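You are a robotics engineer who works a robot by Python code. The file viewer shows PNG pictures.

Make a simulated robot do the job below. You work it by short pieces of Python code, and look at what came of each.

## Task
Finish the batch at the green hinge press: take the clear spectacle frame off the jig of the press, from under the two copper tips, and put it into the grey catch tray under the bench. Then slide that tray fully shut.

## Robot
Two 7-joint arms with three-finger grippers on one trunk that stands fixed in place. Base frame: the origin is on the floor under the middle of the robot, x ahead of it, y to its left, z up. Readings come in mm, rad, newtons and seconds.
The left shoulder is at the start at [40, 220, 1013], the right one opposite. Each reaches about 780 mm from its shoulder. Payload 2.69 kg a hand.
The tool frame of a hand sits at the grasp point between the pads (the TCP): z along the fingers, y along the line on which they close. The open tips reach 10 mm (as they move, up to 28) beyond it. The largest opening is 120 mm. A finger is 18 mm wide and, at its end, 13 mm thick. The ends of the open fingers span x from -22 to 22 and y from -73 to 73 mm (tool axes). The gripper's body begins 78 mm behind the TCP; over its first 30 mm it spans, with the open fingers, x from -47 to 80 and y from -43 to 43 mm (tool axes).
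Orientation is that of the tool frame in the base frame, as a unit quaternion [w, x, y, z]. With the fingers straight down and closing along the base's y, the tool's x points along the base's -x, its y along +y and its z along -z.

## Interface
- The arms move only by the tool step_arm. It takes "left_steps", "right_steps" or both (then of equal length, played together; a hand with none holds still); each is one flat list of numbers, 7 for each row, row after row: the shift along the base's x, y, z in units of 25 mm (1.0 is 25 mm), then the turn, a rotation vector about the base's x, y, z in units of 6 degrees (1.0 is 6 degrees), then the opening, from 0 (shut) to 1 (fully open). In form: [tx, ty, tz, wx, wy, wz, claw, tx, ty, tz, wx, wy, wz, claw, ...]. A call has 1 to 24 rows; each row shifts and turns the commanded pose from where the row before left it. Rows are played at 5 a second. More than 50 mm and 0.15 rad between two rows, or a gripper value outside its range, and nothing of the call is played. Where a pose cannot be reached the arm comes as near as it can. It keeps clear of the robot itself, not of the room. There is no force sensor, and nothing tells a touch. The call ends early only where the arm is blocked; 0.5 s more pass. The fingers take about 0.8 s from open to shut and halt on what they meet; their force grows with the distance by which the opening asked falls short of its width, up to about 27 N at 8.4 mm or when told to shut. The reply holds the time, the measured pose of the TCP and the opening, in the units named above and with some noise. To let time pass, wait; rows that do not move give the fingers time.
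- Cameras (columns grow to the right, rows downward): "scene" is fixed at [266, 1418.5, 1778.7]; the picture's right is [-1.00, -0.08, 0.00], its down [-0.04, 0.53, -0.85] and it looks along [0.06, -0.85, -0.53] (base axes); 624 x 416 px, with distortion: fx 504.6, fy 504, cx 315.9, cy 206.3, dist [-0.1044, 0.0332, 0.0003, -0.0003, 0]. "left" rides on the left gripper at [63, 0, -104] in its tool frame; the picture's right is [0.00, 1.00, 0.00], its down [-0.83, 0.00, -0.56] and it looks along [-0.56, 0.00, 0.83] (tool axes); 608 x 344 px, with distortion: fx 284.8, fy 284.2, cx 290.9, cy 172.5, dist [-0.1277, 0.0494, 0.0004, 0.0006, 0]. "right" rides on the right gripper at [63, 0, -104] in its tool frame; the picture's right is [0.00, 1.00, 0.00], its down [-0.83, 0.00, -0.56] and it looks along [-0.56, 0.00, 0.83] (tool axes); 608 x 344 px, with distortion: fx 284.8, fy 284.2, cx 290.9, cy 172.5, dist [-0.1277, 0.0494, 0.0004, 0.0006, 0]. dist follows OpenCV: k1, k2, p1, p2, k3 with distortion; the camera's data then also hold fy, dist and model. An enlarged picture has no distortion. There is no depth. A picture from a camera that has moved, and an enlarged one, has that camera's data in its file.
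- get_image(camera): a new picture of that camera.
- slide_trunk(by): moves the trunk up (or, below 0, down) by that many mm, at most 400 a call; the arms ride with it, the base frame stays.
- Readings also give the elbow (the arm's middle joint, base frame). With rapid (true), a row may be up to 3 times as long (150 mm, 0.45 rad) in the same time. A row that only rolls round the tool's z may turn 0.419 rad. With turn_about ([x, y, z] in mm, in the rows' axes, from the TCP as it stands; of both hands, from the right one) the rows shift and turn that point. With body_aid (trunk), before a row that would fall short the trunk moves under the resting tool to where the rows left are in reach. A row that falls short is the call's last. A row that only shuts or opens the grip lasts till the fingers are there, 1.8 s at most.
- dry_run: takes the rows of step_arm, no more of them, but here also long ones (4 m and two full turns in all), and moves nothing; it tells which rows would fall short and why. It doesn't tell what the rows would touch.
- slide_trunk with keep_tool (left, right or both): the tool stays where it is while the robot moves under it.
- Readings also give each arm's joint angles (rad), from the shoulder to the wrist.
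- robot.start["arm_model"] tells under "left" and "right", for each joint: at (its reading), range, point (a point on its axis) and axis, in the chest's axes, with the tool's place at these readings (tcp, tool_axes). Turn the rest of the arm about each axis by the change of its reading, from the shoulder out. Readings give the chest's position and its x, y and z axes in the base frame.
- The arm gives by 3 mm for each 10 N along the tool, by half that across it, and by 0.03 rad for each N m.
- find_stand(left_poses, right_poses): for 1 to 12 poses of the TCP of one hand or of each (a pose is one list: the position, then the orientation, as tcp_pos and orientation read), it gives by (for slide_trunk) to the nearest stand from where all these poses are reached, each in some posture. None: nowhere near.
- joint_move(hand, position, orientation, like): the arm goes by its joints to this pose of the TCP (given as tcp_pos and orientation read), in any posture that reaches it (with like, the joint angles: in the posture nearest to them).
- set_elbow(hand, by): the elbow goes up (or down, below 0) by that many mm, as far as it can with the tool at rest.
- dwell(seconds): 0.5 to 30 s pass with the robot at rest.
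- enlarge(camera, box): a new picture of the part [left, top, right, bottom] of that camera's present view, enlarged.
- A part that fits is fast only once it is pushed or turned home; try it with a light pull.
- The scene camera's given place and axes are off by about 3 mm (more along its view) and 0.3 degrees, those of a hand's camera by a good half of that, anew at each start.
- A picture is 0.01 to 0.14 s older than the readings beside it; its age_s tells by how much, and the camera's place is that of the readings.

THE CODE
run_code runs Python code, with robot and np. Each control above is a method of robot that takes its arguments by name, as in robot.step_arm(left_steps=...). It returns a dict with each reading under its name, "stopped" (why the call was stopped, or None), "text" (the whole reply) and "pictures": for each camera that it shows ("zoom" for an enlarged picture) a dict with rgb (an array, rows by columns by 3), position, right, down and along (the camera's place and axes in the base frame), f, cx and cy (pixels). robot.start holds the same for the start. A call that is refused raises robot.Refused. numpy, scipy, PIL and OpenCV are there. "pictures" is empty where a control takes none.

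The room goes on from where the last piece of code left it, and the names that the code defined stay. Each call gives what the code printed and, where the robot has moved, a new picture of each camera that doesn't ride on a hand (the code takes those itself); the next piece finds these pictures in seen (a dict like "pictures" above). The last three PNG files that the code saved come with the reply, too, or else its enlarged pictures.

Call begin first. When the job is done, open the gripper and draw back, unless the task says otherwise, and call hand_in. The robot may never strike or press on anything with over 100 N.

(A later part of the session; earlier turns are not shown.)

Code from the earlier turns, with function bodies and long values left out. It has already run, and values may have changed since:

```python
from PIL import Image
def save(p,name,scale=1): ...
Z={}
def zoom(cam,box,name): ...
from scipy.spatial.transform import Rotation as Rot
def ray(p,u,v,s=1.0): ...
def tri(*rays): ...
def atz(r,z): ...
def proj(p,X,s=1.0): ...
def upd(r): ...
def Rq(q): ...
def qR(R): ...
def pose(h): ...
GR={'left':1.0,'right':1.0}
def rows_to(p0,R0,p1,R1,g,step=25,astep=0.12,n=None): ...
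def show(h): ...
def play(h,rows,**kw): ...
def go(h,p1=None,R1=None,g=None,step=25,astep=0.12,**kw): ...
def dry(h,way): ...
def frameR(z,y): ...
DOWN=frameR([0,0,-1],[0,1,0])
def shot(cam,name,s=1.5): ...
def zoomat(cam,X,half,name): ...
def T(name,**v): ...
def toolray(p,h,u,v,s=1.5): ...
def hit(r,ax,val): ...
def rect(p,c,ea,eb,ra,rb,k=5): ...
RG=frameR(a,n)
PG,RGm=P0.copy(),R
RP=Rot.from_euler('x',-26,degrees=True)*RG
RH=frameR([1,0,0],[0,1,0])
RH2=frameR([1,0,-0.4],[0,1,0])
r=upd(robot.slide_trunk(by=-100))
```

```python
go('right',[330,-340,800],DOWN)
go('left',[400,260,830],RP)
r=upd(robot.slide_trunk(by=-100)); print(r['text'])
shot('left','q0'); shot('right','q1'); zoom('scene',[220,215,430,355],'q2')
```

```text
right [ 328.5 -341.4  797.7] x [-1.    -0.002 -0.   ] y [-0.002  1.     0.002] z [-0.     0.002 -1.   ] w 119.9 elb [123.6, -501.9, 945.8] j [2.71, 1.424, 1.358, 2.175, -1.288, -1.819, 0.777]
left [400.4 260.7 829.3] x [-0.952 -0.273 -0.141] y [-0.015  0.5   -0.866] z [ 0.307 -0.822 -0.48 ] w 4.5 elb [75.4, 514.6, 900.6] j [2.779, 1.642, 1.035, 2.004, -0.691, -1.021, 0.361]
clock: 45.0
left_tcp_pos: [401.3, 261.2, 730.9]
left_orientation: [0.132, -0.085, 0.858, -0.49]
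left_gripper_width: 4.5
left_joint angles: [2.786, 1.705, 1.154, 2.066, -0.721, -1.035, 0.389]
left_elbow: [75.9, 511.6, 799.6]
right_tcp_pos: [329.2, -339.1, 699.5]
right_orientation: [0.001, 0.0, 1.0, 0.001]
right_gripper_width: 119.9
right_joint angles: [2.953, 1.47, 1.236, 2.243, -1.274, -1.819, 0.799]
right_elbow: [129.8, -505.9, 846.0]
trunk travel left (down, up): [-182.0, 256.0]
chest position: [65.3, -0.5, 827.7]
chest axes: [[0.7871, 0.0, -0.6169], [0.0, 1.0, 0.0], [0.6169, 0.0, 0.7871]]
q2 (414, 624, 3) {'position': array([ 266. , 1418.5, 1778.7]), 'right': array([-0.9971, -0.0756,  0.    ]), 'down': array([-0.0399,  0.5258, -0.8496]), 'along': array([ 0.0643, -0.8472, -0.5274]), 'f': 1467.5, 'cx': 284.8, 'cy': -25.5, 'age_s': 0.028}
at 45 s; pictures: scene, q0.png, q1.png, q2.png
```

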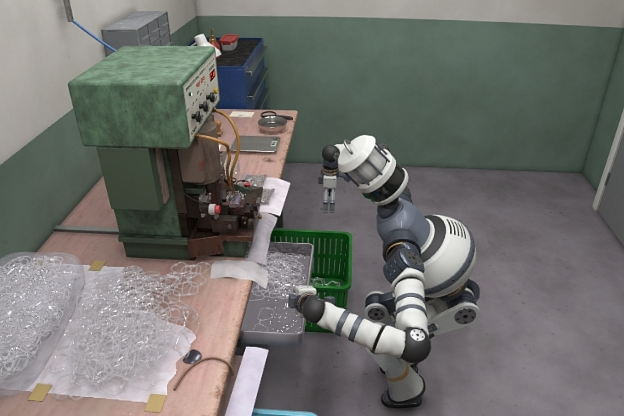

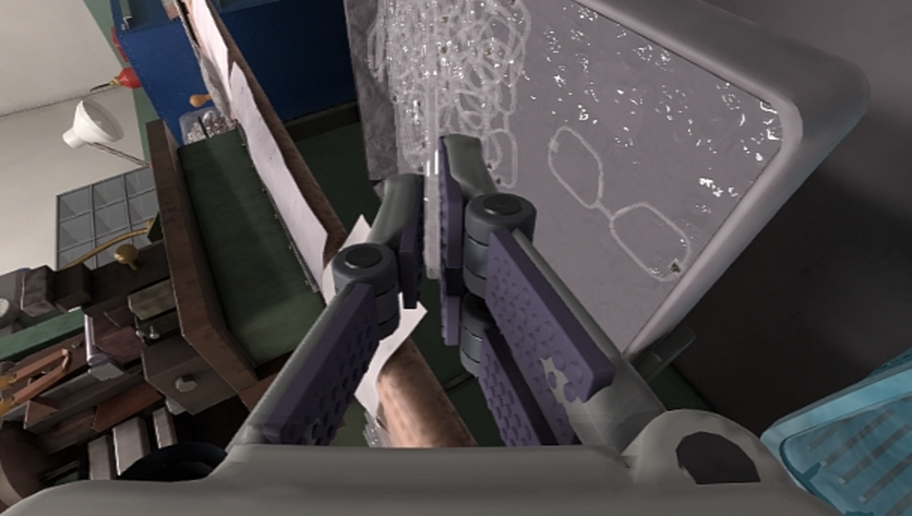

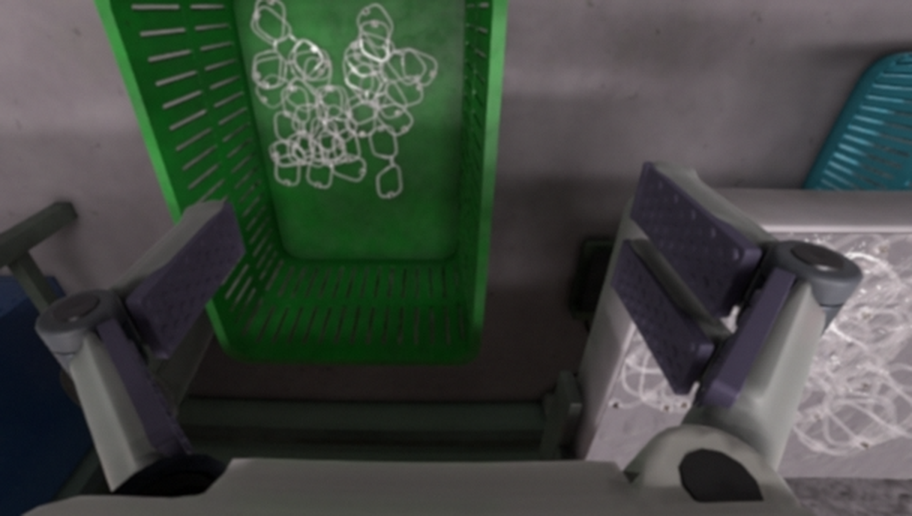

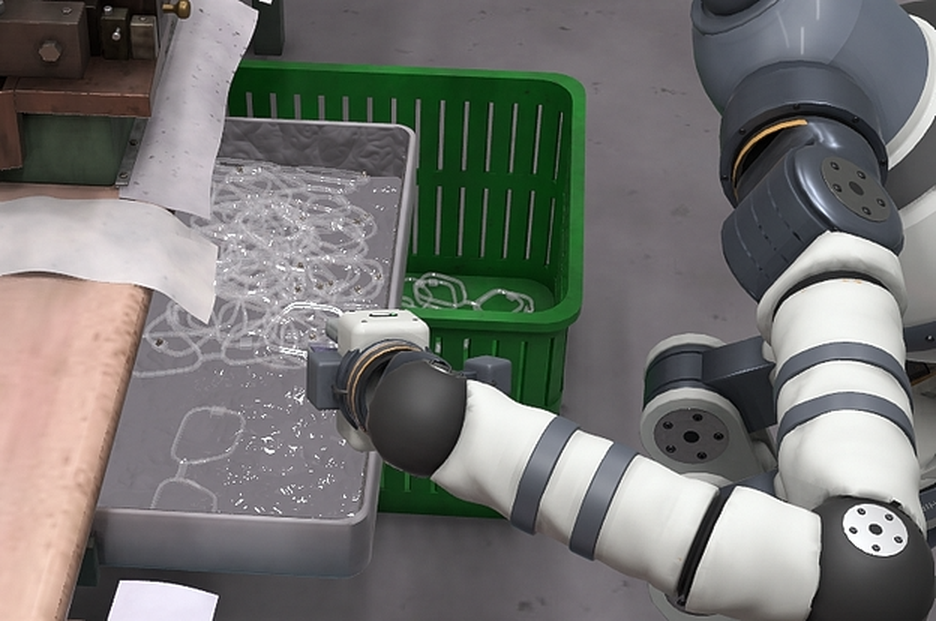

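```python
T('lone bridge',q0=(605,211),o0=(606,45),d0=(543,112),L0=(469,163))
T('lone hinge',q0=(676,267),o0=(667,62))
T('rim corner',q0=(795,112),q2=(362,518),L0=(529,88),d0=(638,8))
for z in (570,580,590,600):
    print(z,[atz(ray(Z['q0'],*uv,1.5),z) for uv in [(600,5),(760,85),(785,140),(630,355)]], [atz(ray(Z['L0'],*uv,1.5),z) for uv in [(400,87),(528,150)]],atz(ray(Z['q2'],380,400,1.5),z),atz(ray(Z['q2'],250,516,1.5),z))
for uv in [(520,30),(512,150),(515,185)]: print(atz(ray(Z['q0'],*uv,1.5),540))
# frame points in tool frame
FP=np.array([PG*0+p for p in [[557,-8,857],[575,-10,855],[598,-6,861],[598,17,896],[553,24,908],[551,62,963],[594,65.5,969],[576,67.5,971]]])
FT=RGm.inv().apply(FP-PG); print(FT.round(1))
print((RP.apply(FT)+[440,240,615]).round(0))
```

```text
lone bridge [527.6 196.7 544.5] [4.9, 5.4, 6.0, 4.0]
lone hinge [534.5 264.3 536.8] [0.6, 0.6]
rim corner [391.2 278.9 587.2] [3.6, 9.7, 5.4, 1.0]
570 [array([392.6, 162.2, 570. ]), array([391.8, 257.6, 570. ]), array([406.2, 278.9, 570. ]), array([600.4, 284.6, 570. ])] [array([387.9,  84. , 570. ]), array([490.2, 292.1, 570. ])] [401.1 132.6 570. ] [485.6 262.7 570. ]
580 [array([388.4, 170.4, 580. ]), array([387.7, 261.1, 580. ]), array([401.3, 281.3, 580. ]), array([585.9, 286.7, 580. ])] [array([385.9,  84.9, 580. ]), array([486.7, 289.9, 580. ])] [400.  143.2 580. ] [483.7 272.3 580. ]
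590 [array([384.2, 178.6, 590. ]), array([383.5, 264.5, 590. ]), array([396.4, 283.7, 590. ]), array([571.3, 288.8, 590. ])] [array([383.9,  85.7, 590. ]), array([483.2, 287.7, 590. ])] [398.9 153.9 590. ] [481.9 281.8 590. ]
600 [array([380. , 186.8, 600. ]), array([379.3, 268. , 600. ]), array([391.5, 286.1, 600. ]), array([556.8, 290.9, 600. ])] [array([381.8,  86.6, 600. ]), array([479.7, 285.5, 600. ])] [397.8 164.5 600. ] [480.1 291.4 600. ]
[448.1  66.9 540. ]
[556.4  81.3 540. ]
[590.5  94.4 540. ]
[[ 54.2  -1.4 131.1]
 [ 38.   -2.3 139.3]
 [ 13.9  -2.7 139.6]
 [  0.9  -2.9  99.8]
 [ 39.3  -2.8  72.7]
 [ 20.4  -1.4   8.5]
 [-22.6  -2.6  15.3]
 [ -6.4  -1.7   7.1]]
[[429. 117. 545.]
 [447. 114. 544.]
 [470. 121. 548.]
 [470. 157. 569.]
 [425. 168. 577.]
 [423. 227. 609.]
 [466. 232. 613.]
 [448. 235. 614.]]
at 45 s; pictures: none, as the robot has not moved
```

```python
dry('left',[([445,238,680],RP),([445,238,610],RP)])
go('left',[445,238,680],RP,step=15)
go('left',[445,238,632],RP,step=10)
shot('left','r0'); zoomat('scene',[440,200,580],55,'r2')
```

```text
every row is in reach
left [443.7 237.2 677.4] x [-0.952 -0.272 -0.142] y [-0.016  0.506 -0.862] z [ 0.307 -0.818 -0.486] w 4.5 elb [123.7, 509.2, 818.3] j [2.676, 1.513, 1.011, 1.972, -0.618, -0.81, 0.183]
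left [445.  239.3 633.3] x [-0.951 -0.28  -0.131] y [-0.029  0.502 -0.865] z [ 0.308 -0.819 -0.485] w 4.5 elb [133.4, 508.8, 816.4] j [2.576, 1.478, 0.948, 1.939, -0.532, -0.726, 0.007]
at 48 s; pictures: scene, r0.png, r2.png
```

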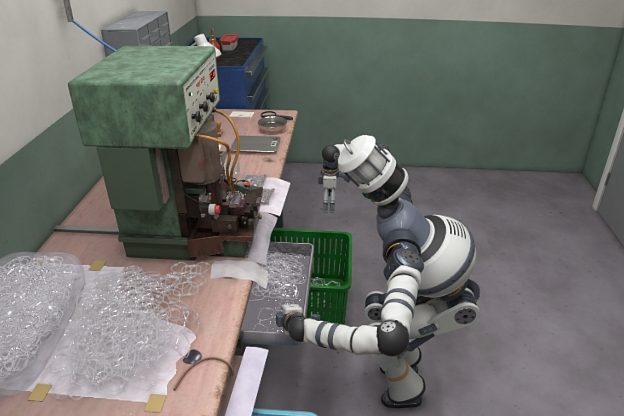

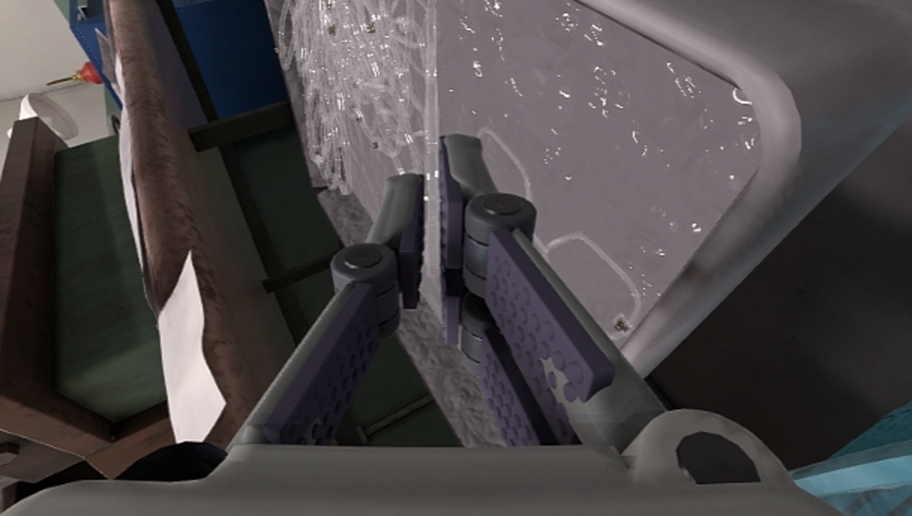

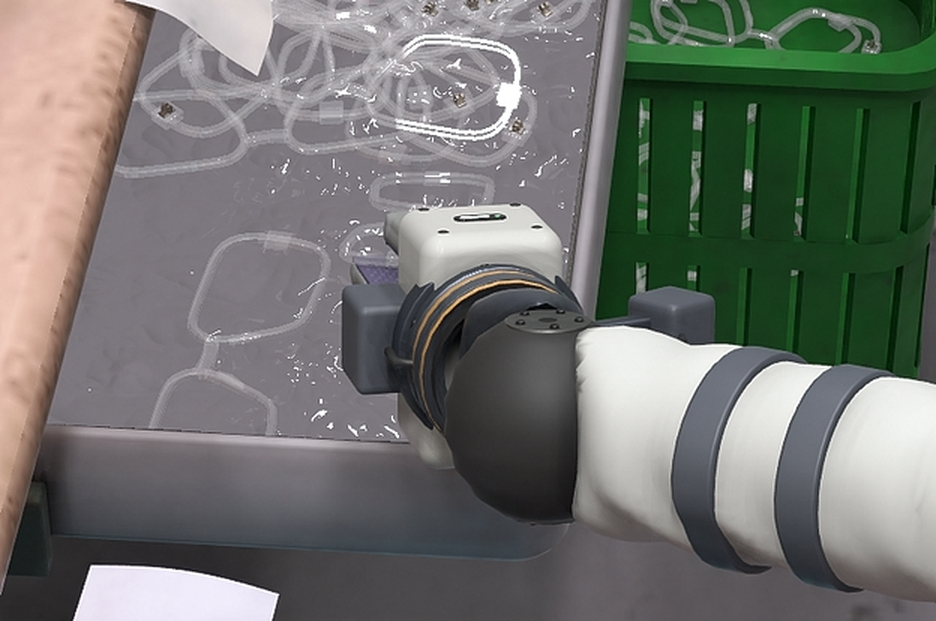

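```python
print(T('lone hinge',q0=(676,267),o0=(667,62),r0=(622,326)))
print(T('rim corner',q0=(795,112),r0=(778,105)))
go('left',[447,235,610],RP,step=6)
shot('left','t0')
r=play('left',[[0]*6+[g] for g in (0.09,0.14,0.2)]); GR['left']=0.2
upd(robot.dwell(seconds=1.0)); show('left')
shot('left','t1'); zoomat('scene',[440,200,580],55,'t2')
```

```text
lone hinge [532.8 265.1 540.3] [1.5, 0.5, 1.2]
[532.8 265.1 540.3]
rim corner [387.8 280.  589.3] [1.4, 1.4]
[387.8 280.  589.3]
left [446.9 235.9 610.2] x [-0.951 -0.274 -0.141] y [-0.017  0.503 -0.864] z [ 0.308 -0.819 -0.483] w 4.5 elb [144.7, 503.0, 812.7] j [2.531, 1.443, 0.922, 1.916, -0.466, -0.682, -0.105]
left [446.9 235.9 610.2] x [-0.951 -0.274 -0.141] y [-0.017  0.503 -0.864] z [ 0.308 -0.819 -0.483] w 23.4 elb [144.7, 503.0, 812.7] j [2.531, 1.443, 0.922, 1.918, -0.466, -0.682, -0.105]
at 51 s; pictures: scene, t0.png, t1.png, t2.png
```

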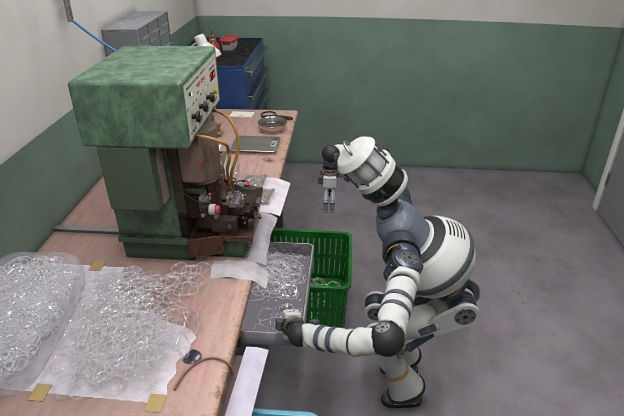

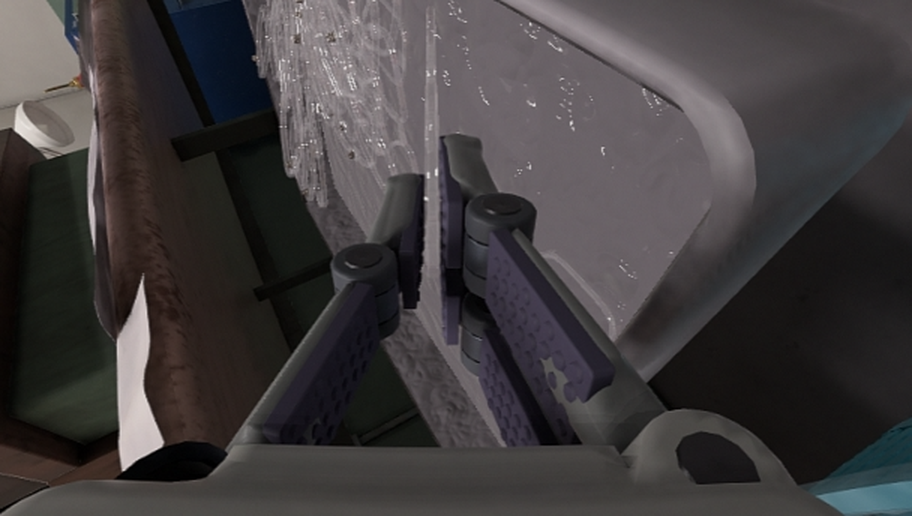

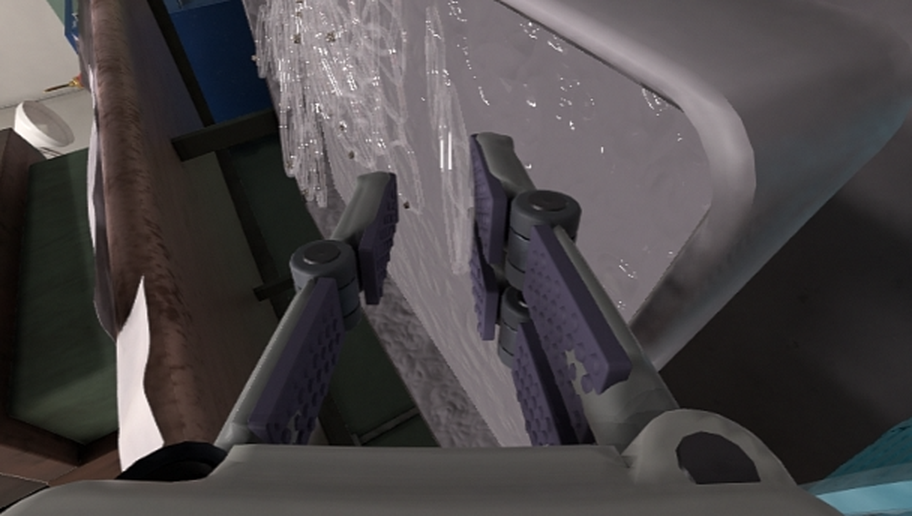

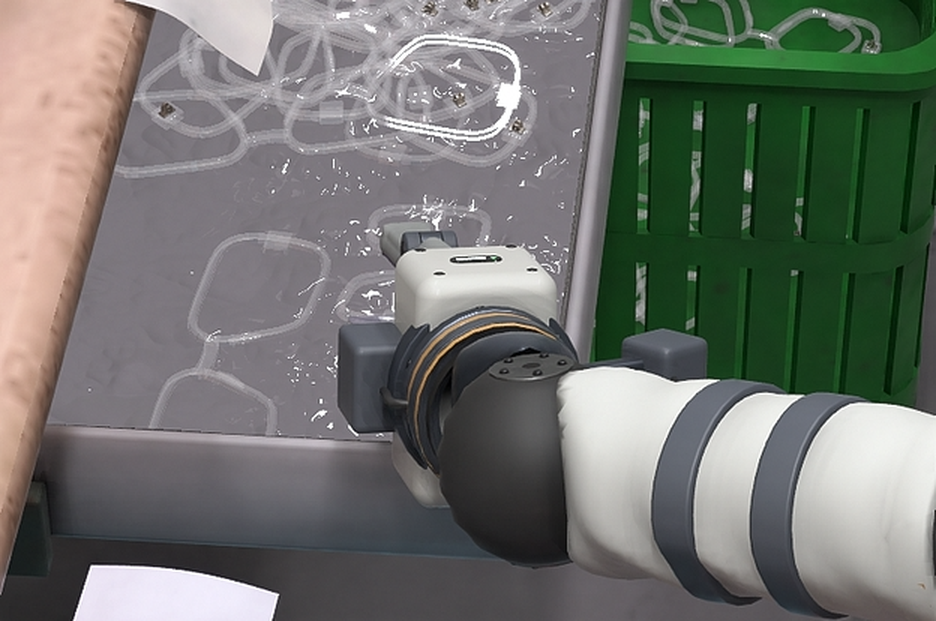

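```python
P0,R=pose('left')
go('left',P0+[-4,24,3],RP,step=4)
go('left',P0+[-25,45,60],RP,step=12)
go('left',[400,200,760],DOWN,g=0.2)
go('left',g=1.0); upd(robot.dwell(seconds=0.8))
shot('left','u0'); zoomat('left',[455,190,540],110,'u1'); zoomat('scene',[440,200,580],55,'u2')
```

```text
left [444.5 258.6 613. ] x [-0.951 -0.274 -0.141] y [-0.017  0.502 -0.865] z [ 0.308 -0.82  -0.482] w 23.4 elb [134.5, 510.2, 808.1] j [2.546, 1.485, 0.927, 1.868, -0.466, -0.77, -0.127]
left [421.  280.3 669.6] x [-0.949 -0.281 -0.143] y [-0.022  0.51  -0.86 ] z [ 0.314 -0.813 -0.491] w 23.4 elb [86.8, 510.3, 799.1] j [2.67, 1.653, 1.035, 1.941, -0.648, -0.953, 0.124]
left [400.9 201.3 760.5] x [-1.    -0.002  0.006] y [-0.002  1.     0.006] z [-0.006  0.006 -1.   ] w 23.4 elb [266.0, 421.7, 916.6] j [2.756, 0.864, 1.518, 1.946, -1.122, -1.772, 1.119]
left [400.8 201.3 760.3] x [-1.    -0.002  0.008] y [-0.002  1.     0.004] z [-0.008  0.004 -1.   ] w 119.5 elb [264.8, 423.3, 916.8] j [2.756, 0.866, 1.518, 1.946, -1.121, -1.77, 1.117]
at 59 s; pictures: scene, u0.png, u1.png, u2.png
```

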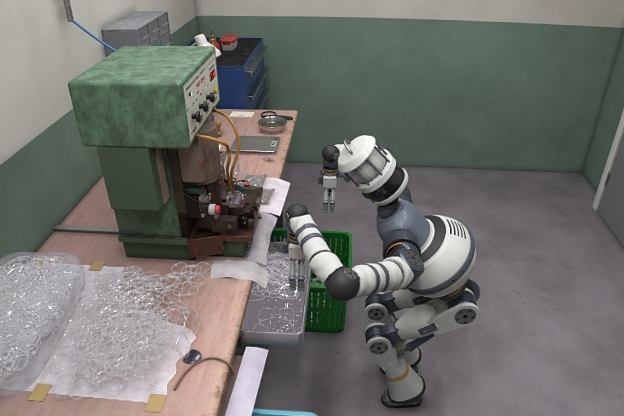

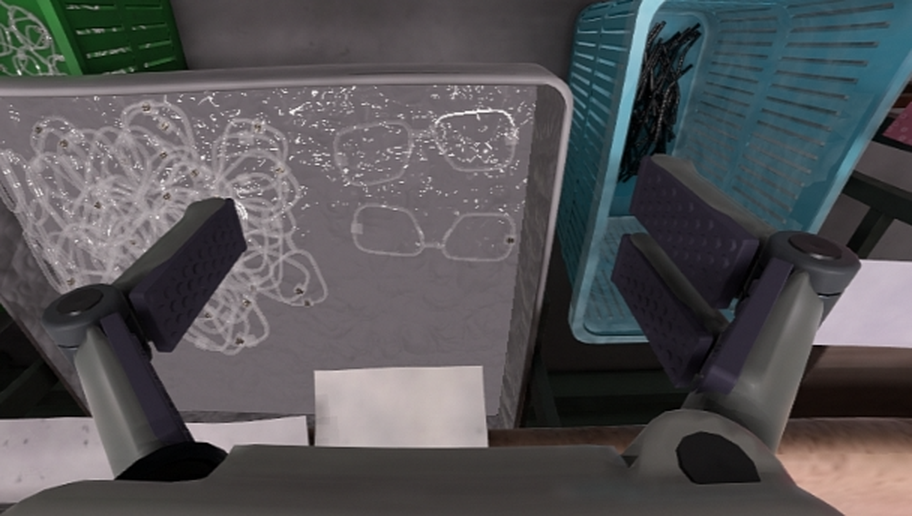

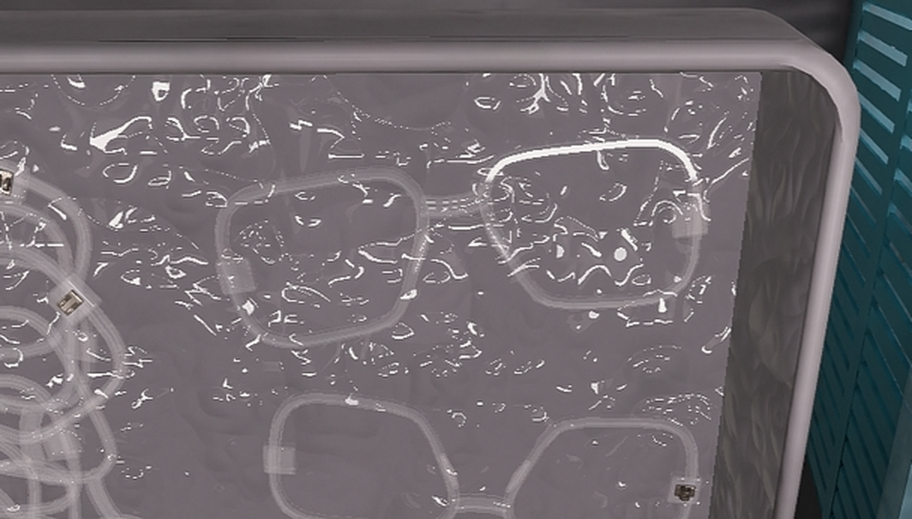

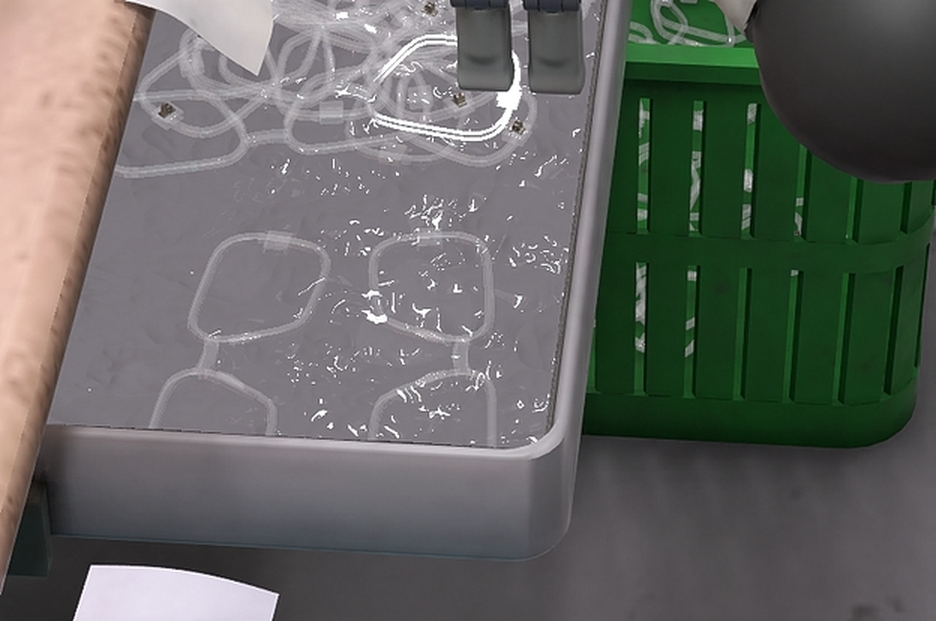

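```python
RS=frameR([0.85,-0.35,-0.42],[0.35,0.85,0]); print(RS.as_matrix())
dry('left',[([340,200,720],RS),([325,140,600],RS),([330,70,572],RS),([620,70,572],RS)])
zoom('scene',[170,300,330,406],'v2')
```

```text
[[-0.38427483  0.38074981  0.84104842]
 [ 0.15823081  0.9246781  -0.34631406]
 [-0.90955806  0.         -0.41557687]]
left hand would fall short: row 2, 3, 4, 5, 6, 7, 8, 9, 10 (row 2: joint 4 at its end (1 is at the shoulder); short by 6.0 mm and 0.087 rad; another posture of the arm reaches the last pose; with body_aid the robot looks for a place from which the rows are in reach)
v2 (414, 624, 3) {'position': array([ 266. , 1418.5, 1778.7]), 'right': array([-0.9971, -0.0756,  0.    ]), 'down': array([-0.0399,  0.5258, -0.8496]), 'along': array([ 0.0643, -0.8472, -0.5274]), 'f': 1888.2, 'cx': 564.6, 'cy': -352.5, 'age_s': 0.039}
at 59 s; pictures: scene, v2.png
```

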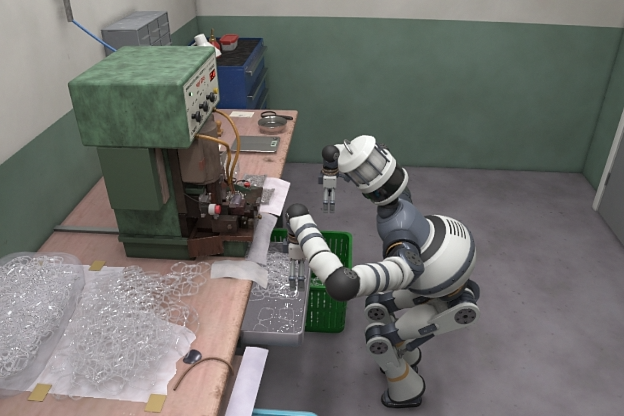

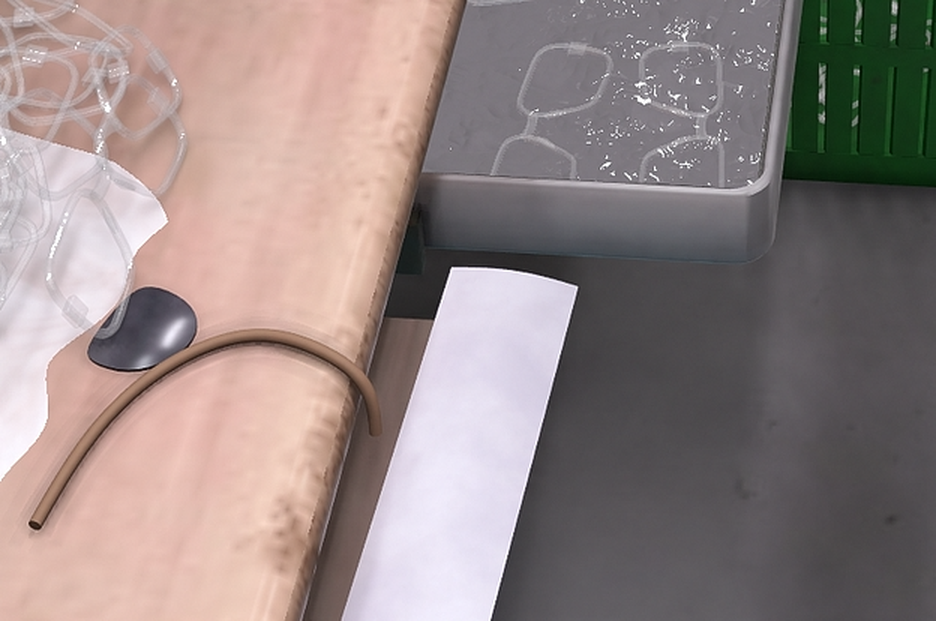

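```python
def Rpy(pitch,yaw):
    p,y=np.radians([pitch,yaw]); return frameR([np.cos(p)*np.cos(y),np.cos(p)*np.sin(y),-np.sin(p)],[-np.sin(y),np.cos(y),0])
dry('left',[([335,150,680],Rpy(65,-15)),([325,70,590],Rpy(45,-20)),([335,60,575],Rpy(30,-20)),([480,60,570],Rpy(20,-20)),([620,60,570],Rpy(15,-20))])
dry('left',[([335,150,680],Rpy(65,-15)),([325,70,590],Rpy(45,-20)),([335,60,575],Rpy(40,-20)),([480,60,570],Rpy(25,-20)),([600,60,570],Rpy(25,-20))])
```

```text
left hand would fall short: row 2, 3, 4, 5, 6, 7, 8, 9 (row 2: joint 4 at its end (1 is at the shoulder); short by 30.0 mm and 0.14 rad; another posture of the arm reaches the last pose; with body_aid the robot looks for a place from which the rows are in reach)
left hand would fall short: row 2, 3, 4, 5, 6, 7, 8, 9 (row 2: joint 4 at its end (1 is at the shoulder); short by 30.0 mm and 0.14 rad; another posture of the arm reaches the last pose; with body_aid the robot looks for a place from which the rows are in reach)
at 59 s; pictures: scene
```

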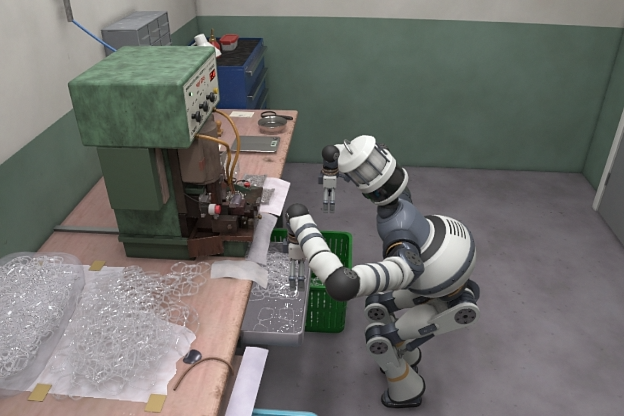

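```python
r=upd(robot.slide_trunk(by=90)); print(r['text'])
dry('left',[([335,130,700],Rpy(80,-10)),([325,70,600],Rpy(50,-15)),([335,55,575],Rpy(30,-15)),([480,55,570],Rpy(20,-15)),([620,55,570],Rpy(15,-15))])
```

```text
clock: 60.9
left_tcp_pos: [401.4, 200.0, 848.5]
left_orientation: [0.0, -0.001, 1.0, 0.002]
left_gripper_width: 119.5
left_joint angles: [2.964, 0.777, 1.108, 1.88, -0.995, -1.564, 0.963]
left_elbow: [226.8, 405.3, 1055.5]
right_tcp_pos: [328.8, -340.3, 788.5]
right_orientation: [-0.001, 0.0, 1.0, 0.001]
right_gripper_width: 119.9
right_joint angles: [2.979, 1.407, 1.086, 2.176, -1.265, -1.778, 0.77]
right_elbow: [122.2, -501.4, 944.9]
trunk travel left (down, up): [-272.0, 166.0]
chest position: [48.3, 0.2, 910.6]
chest axes: [[0.8419, 0.0, -0.5396], [0.0, 1.0, 0.0], [0.5396, 0.0, 0.8419]]
left hand would fall short: row 3, 4, 5, 6, 7, 8, 9 (row 3: joint 4 at its end (1 is at the shoulder); short by 35.0 mm and 0.175 rad; another posture of the arm reaches the last pose; with body_aid the robot looks for a place from which the rows are in reach)
at 61 s; pictures: scene
```

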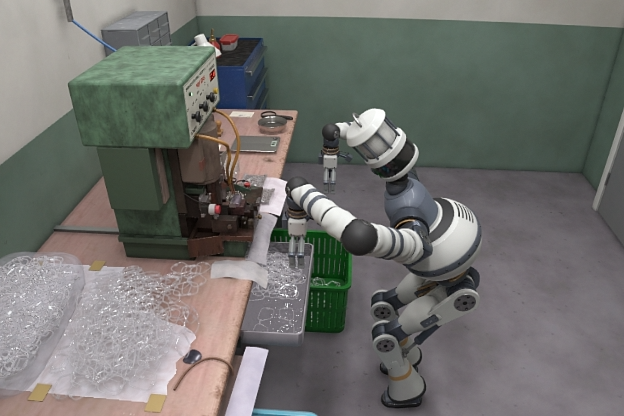

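```python
T('side paper corner',d0=(793,98),v2=(577,287))
T('side paper corner2',d0=(771,156),v2=(452,268))
T('rail front',q0=(690,330),v2=(424,255))
dry('right',[([320,-150,700],Rpy(70,15)),([320,20,610],Rpy(40,20)),([335,40,575],Rpy(25,20)),([480,40,570],Rpy(20,15)),([620,40,570],Rpy(15,15))])
dry('left',[([380,300,700],Rpy(80,-15)),([390,340,630],Rpy(45,-25))])
```

```text
side paper corner [472.5 434.4 674.3] [5.0, 5.0]
side paper corner2 [536.2 432.7 680.1] [5.2, 5.2]
rail front [593.2 292.2 525.2] [7.8, 7.8]
right hand would fall short: row 2, 3, 4, 5, 6, 7, 8, 9, 10 (row 2: joint 4 at its end (1 is at the shoulder); short by 24.0 mm and 0.052 rad; another posture of the arm reaches the last pose; with body_aid the robot looks for a place from which the rows are in reach)
every row is in reach
at 61 s; pictures: scene
```

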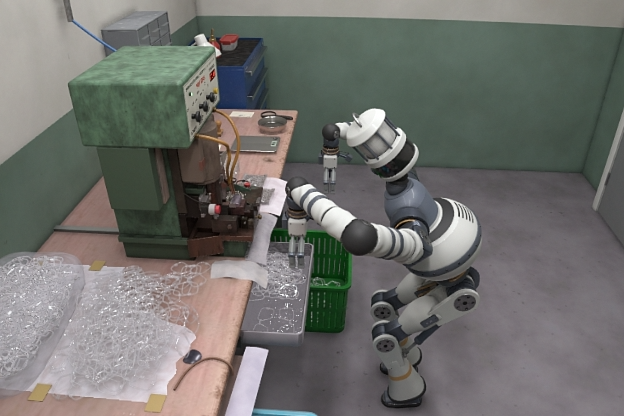

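```python
go('left',[380,290,720],Rpy(80,-15))
go('left',[390,325,655],Rpy(48,-22),step=15)
shot('left','w0')
dry('right',[([325,-280,650],DOWN),([325,0,640],Rpy(80,10)),([325,30,600],Rpy(45,15)),([335,40,575],Rpy(25,15)),([480,40,570],Rpy(20,15)),([620,40,570],Rpy(15,15))])
```

```text
left [378.8 290.9 719.3] x [-0.951  0.258 -0.169] y [ 0.263  0.965 -0.004] z [ 0.162 -0.048 -0.986] w 119.5 elb [155.1, 496.2, 937.2] j [2.648, 1.319, 1.162, 2.253, -1.524, -1.422, 0.651]
left [390.4 324.9 657. ] x [-0.691  0.276 -0.668] y [ 0.373  0.928 -0.002] z [ 0.619 -0.251 -0.744] w 119.5 elb [23.1, 507.5, 873.7] j [2.414, 1.819, 0.981, 2.382, -2.086, -0.698, 0.353]
right hand would fall short: row 10, 11, 12 (row 10: the arm would meet the robot's body; short by 50.0 mm and 0.017 rad; another posture of the arm reaches the last pose; with body_aid the robot looks for a place from which the rows are in reach)
at 64 s; pictures: scene, w0.png
```

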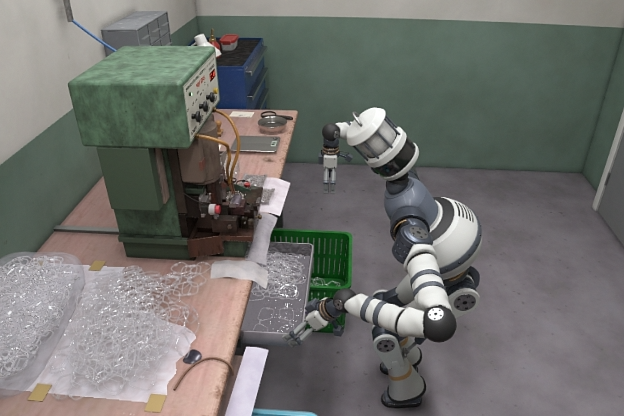

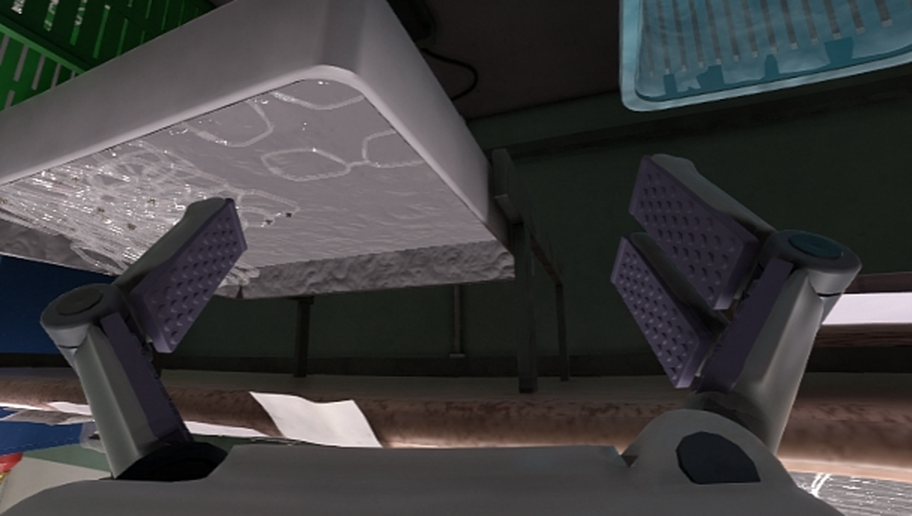

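```python
def bright(name,g=0.55,rot=True):
    im=np.asarray(Z[name]['rgb']).astype(float)/255; im=(im**g*255).astype(np.uint8)
    I=Image.fromarray(im); I=I.resize((int(I.width*1.5),int(I.height*1.5)),Image.LANCZOS); I.save(name+'.png')
zoom('left',[260,85,440,275],'w1'); bright('w1')
print('back corner',atz(ray(Z['w0'],514,279,1.5),590),hit(ray(Z['w0'],514,279,1.5),1,287))
for uv in [(505,150),(505,195),(527,390),(565,378),(560,285)]: print(uv,hit(ray(Z['w0'],*uv,1.5),1,300))
dry('right',[([325,-280,650],DOWN),([325,0,640],Rpy(80,10)),([325,20,600],Rpy(45,20)),([335,20,580],Rpy(35,25)),([480,20,575],Rpy(25,30)),([620,20,570],Rpy(20,30))])
dry('right',[([325,-280,650],DOWN),([325,-30,640],Rpy(80,10)),([325,-10,600],Rpy(45,20)),([335,-10,580],Rpy(35,20)),([480,-10,575],Rpy(25,25)),([620,-10,570],Rpy(20,25))])
```

```text
w1 (346, 608, 3) {'position': array([281.7, 367.7, 693.4]), 'right': array([ 3.743e-01,  9.273e-01, -1.000e-04]), 'down': array([ 0.2289, -0.0923,  0.9691]), 'along': array([ 0.8986, -0.3628, -0.2468]), 'f': 494.0, 'cx': 195.7, 'cy': 158.9, 'age_s': 0.022}
back corner [784.1 265.7 590. ] [679.2 287.  611.6]
(505, 150) [604.5 300.  515. ]
(505, 195) [595.3 300.  560. ]
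(527, 390) [651.9 300.  713.1]
(565, 378) [979.  300.  712.3]
(560, 285) [989.  300.  563.9]
right hand would fall short: row 9, 10, 11, 12 (row 9: the arm would meet the robot's body; short by 72.0 mm and 0.105 rad; another posture of the arm reaches the last pose; with body_aid the robot looks for a place from which the rows are in reach)
right hand would fall short: row 9, 10, 11, 12 (row 9: the arm would meet the robot's body; short by 61.0 mm and 0.087 rad; another posture of the arm reaches the last pose; with body_aid the robot looks for a place from which the rows are in reach)
at 64 s; pictures: scene, w1.png
```

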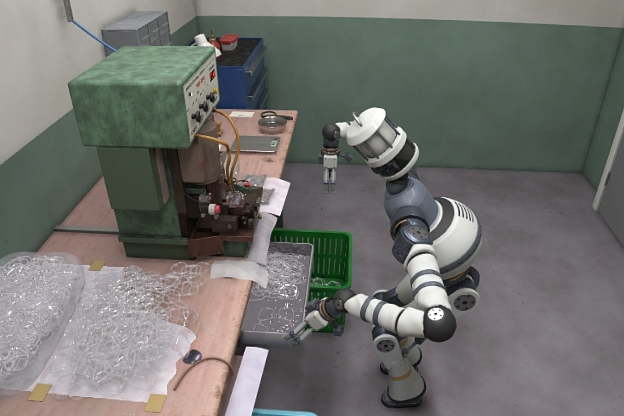

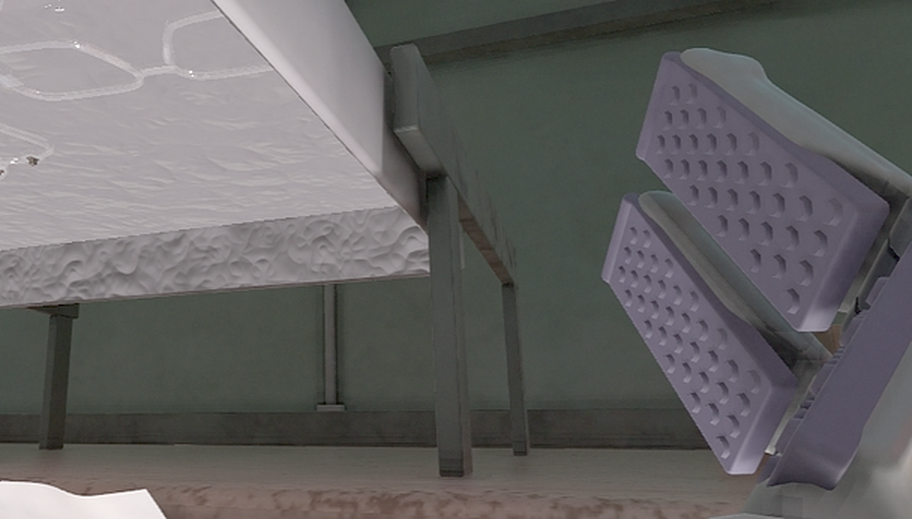

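```python
for yaw in (-20,-35):
  for pit in (10,18):
    print(yaw,pit)
    dry('left',[([340,340,630],Rpy(35,-30)),([325,290,565],Rpy(pit,yaw)),([325,60,565],Rpy(pit,yaw)),([600,60,565],Rpy(pit,yaw))])
```

```text
-20 10
every row is in reach
-20 18
every row is in reach
-35 10
every row is in reach
-35 18
every row is in reach
at 64 s; pictures: scene
```

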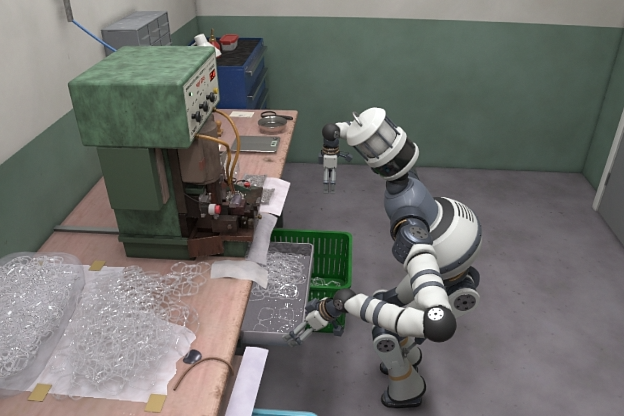

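```python
RS=Rpy(15,-25)
go('left',g=0.0)
go('left',[335,340,632],Rpy(35,-30),step=15)
go('left',[322,290,567],RS,step=15)
go('left',[325,150,565],RS,step=20)
shot('left','x0'); zoomat('scene',[250,150,560],110,'x2')
```

```text
left [390.3 324.7 656.9] x [-0.692  0.274 -0.668] y [ 0.371  0.929 -0.003] z [ 0.62  -0.25  -0.744] w 0.0 elb [23.1, 507.5, 873.7] j [2.414, 1.817, 0.981, 2.382, -2.087, -0.696, 0.356]
left [334.2 339.7 631.5] x [-0.496  0.29  -0.818] y [0.499 0.867 0.005] z [ 0.711 -0.406 -0.575] w 0.0 elb [-54.4, 483.8, 883.1] j [2.175, 2.077, 0.92, 2.311, -1.374, -0.237, -0.752]
left [320.5 290.9 566.8] x [-0.232  0.108 -0.967] y [ 0.427  0.904 -0.001] z [ 0.874 -0.413 -0.256] w 0.0 elb [-117.0, 383.3, 737.9] j [2.759, 2.573, 0.284, 2.101, -0.752, -0.365, -1.899]
left [326.7 150.2 565.4] x [-0.239  0.106 -0.965] y [ 0.421  0.907 -0.005] z [ 0.875 -0.408 -0.262] w 0.0 elb [-89.1, 371.2, 703.3] j [2.943, 2.566, -0.271, 2.278, -0.878, 0.143, -2.033]
at 71 s; pictures: scene, x0.png, x2.png
```

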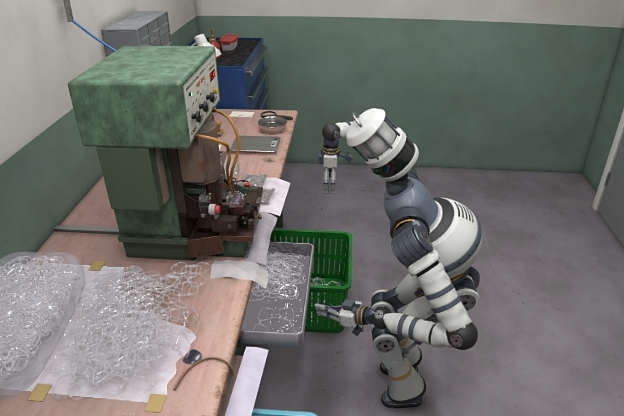

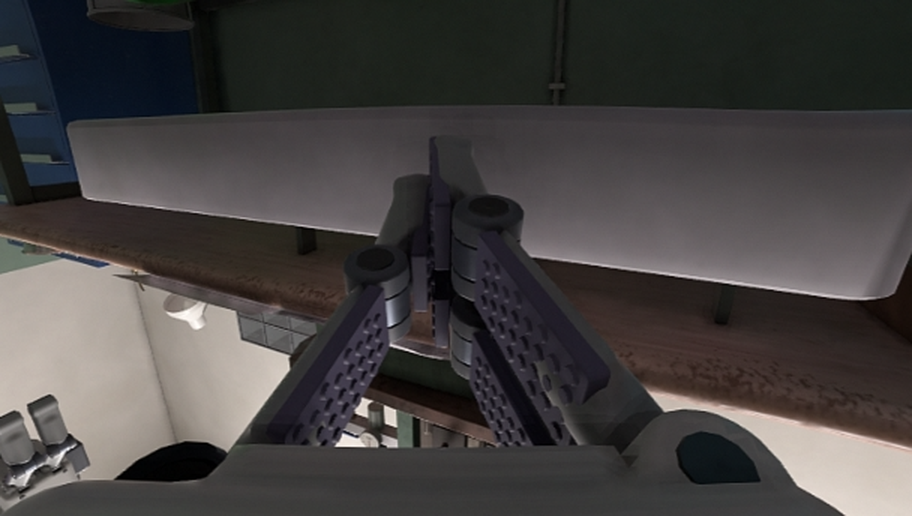

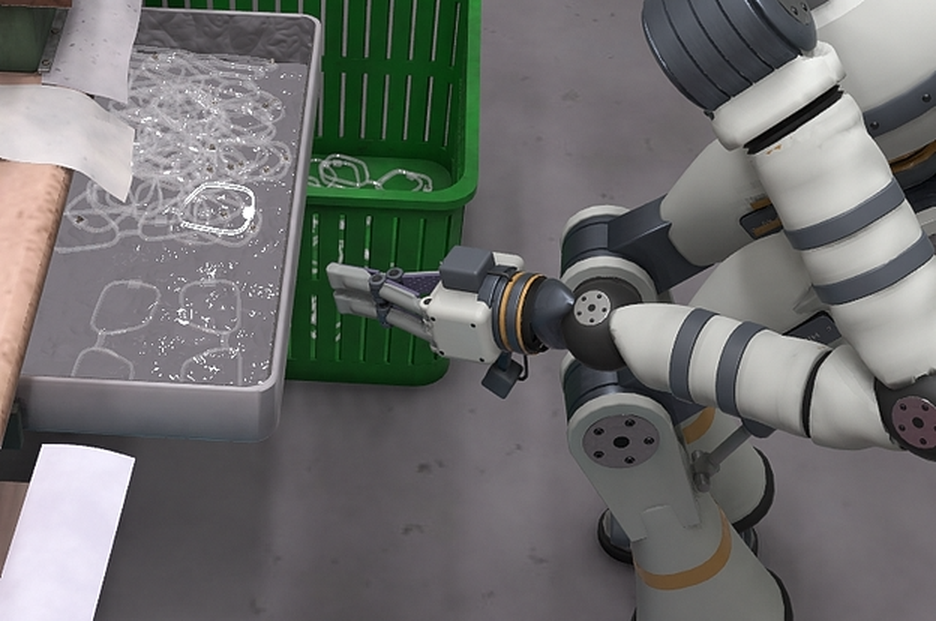

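```python
r=dry('right',[([390,-320,700],Rpy(75,15)),([430,-320,650],Rpy(52,20))])
if 'every row' in r['text']:
    go('right',[390,-320,700],Rpy(75,15)); go('right',[430,-320,650],Rpy(52,20),step=15)
shot('right','y0')
r=dry('left',[([330,70,563],RS),([600,70,563],RS)])
if 'every row' in r['text']:
    go('left',[330,70,563],RS,step=15)
    go('left',[433,70,563],RS,step=6)
shot('right','y1'); zoomat('scene',[400,120,560],110,'y2')
```

```text
every row is in reach
right [ 389.9 -321.7  699.4] x [-0.933 -0.253 -0.255] y [-0.262  0.965  0.004] z [ 0.245  0.071 -0.967] w 119.9 elb [124.5, -507.0, 920.3] j [2.676, 1.445, 1.045, 2.239, -1.642, -1.311, 0.529]
right [ 429.1 -320.6  648.6] x [-0.739 -0.269 -0.617] y [-0.338  0.941 -0.004] z [ 0.582  0.206 -0.787] w 119.9 elb [83.0, -512.0, 888.0] j [2.513, 1.599, 0.888, 2.271, -2.108, -0.738, 0.525]
left hand would fall short: row 1, 2, 3, 4 (row 1: joint 1, 2 at its end (1 is at the shoulder); short by 75.0 mm and 0.0 rad; another posture of the arm reaches the last pose; with body_aid the robot looks for a place from which the rows are in reach)
at 74 s; pictures: scene, y0.png, y1.png, y2.png
```

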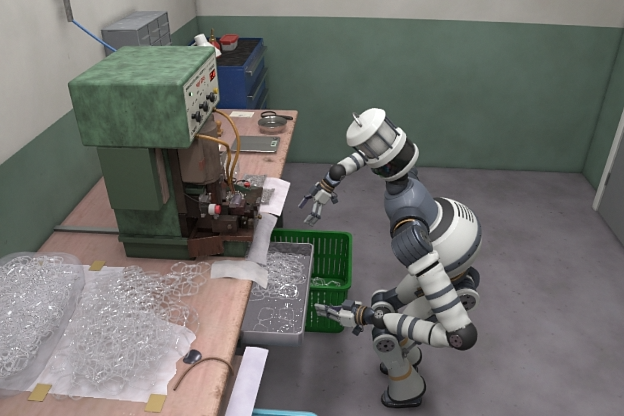

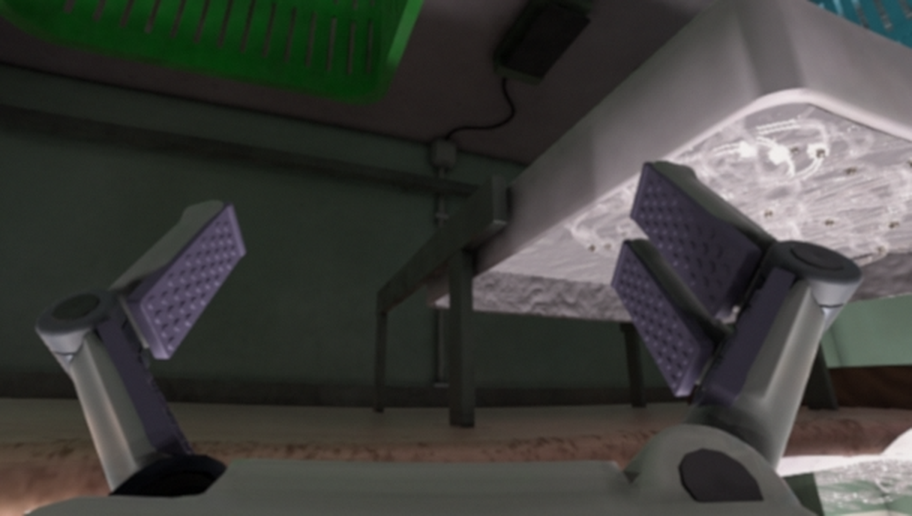

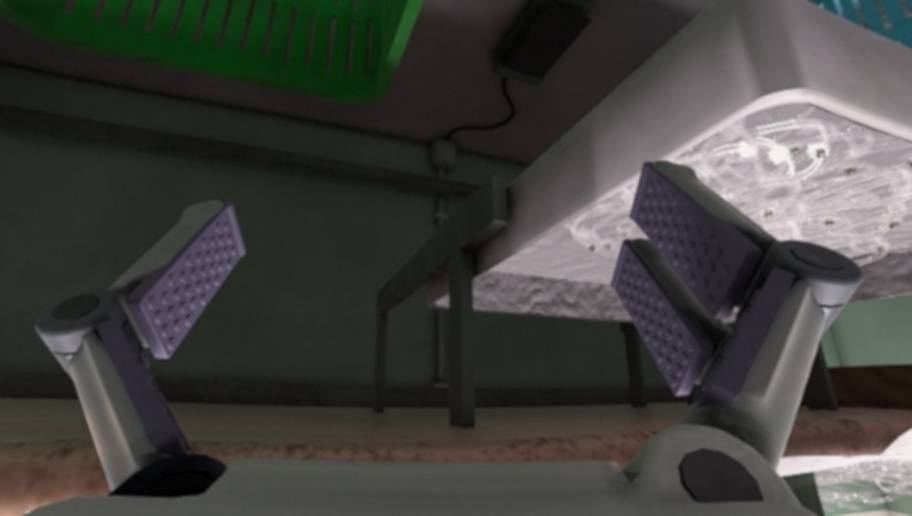

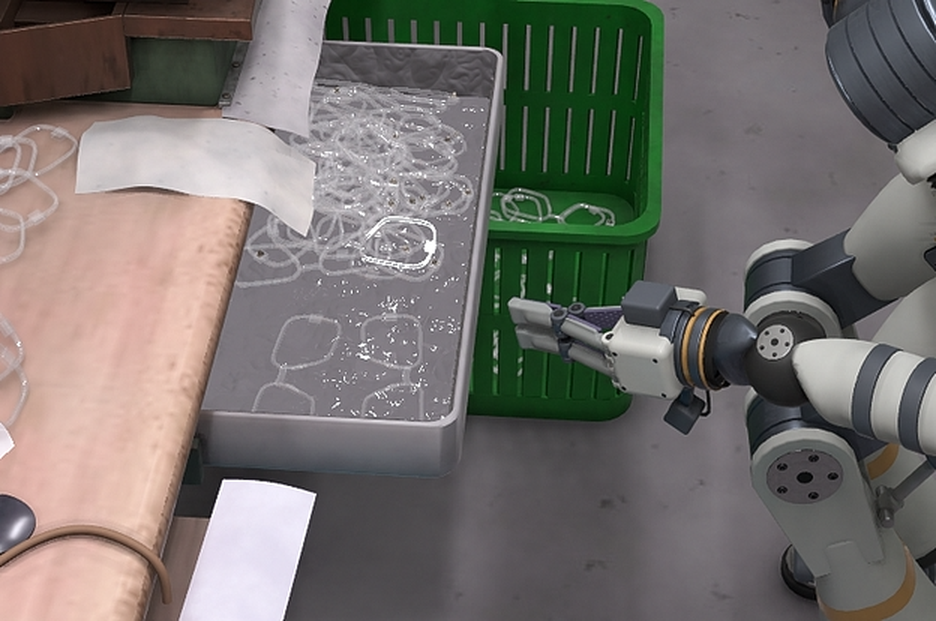

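```python
dry('left',[([345,150,563],RS),([600,150,563],RS)])
r=upd(robot.set_elbow(hand='left',by=50)); print(r['text'])
dry('left',[([335,80,563],RS),([600,80,563],RS)])
dry('left',[([340,120,563],RS),([600,120,563],RS)])
```

```text
left hand would fall short: row 1, 2, 3, 4 (row 1: joint 1, 2 at its end (1 is at the shoulder); short by 15.0 mm and 0.0 rad; another posture of the arm reaches the last pose; with body_aid the robot looks for a place from which the rows are in reach)
clock: 74.1
left_tcp_pos: [327.1, 150.4, 565.5]
left_orientation: [0.593, 0.17, 0.775, -0.134]
left_gripper_width: 0.0
left_joint angles: [2.946, 2.555, -0.274, 2.276, -0.899, 0.147, -2.004]
left_elbow: [-87.2, 376.6, 703.6]
left hand out of reach, approached as far as the arm can: row 1
right_tcp_pos: [429.0, -320.5, 648.5]
right_orientation: [0.322, -0.163, 0.931, 0.054]
right_gripper_width: 119.9
right_joint angles: [2.513, 1.599, 0.888, 2.271, -2.11, -0.737, 0.527]
right_elbow: [83.0, -512.0, 888.0]
trunk travel left (down, up): [-272.0, 166.0]
chest position: [49.2, -0.2, 911.8]
chest axes: [[0.8425, 0.0, -0.5387], [0.0, 1.0, 0.0], [0.5387, 0.0, 0.8425]]
left hand would fall short: row 1, 2, 3, 4 (row 1: joint 1, 2 at its end (1 is at the shoulder); short by 66.0 mm and 0.0 rad; another posture of the arm reaches the last pose; with body_aid the robot looks for a place from which the rows are in reach)
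left hand would fall short: row 1, 2, 3, 4 (row 1: joint 1, 2 at its end (1 is at the shoulder); short by 30.0 mm and 0.0 rad; another posture of the arm reaches the last pose; with body_aid the robot looks for a place from which the rows are in reach)
at 74 s; pictures: scene
```

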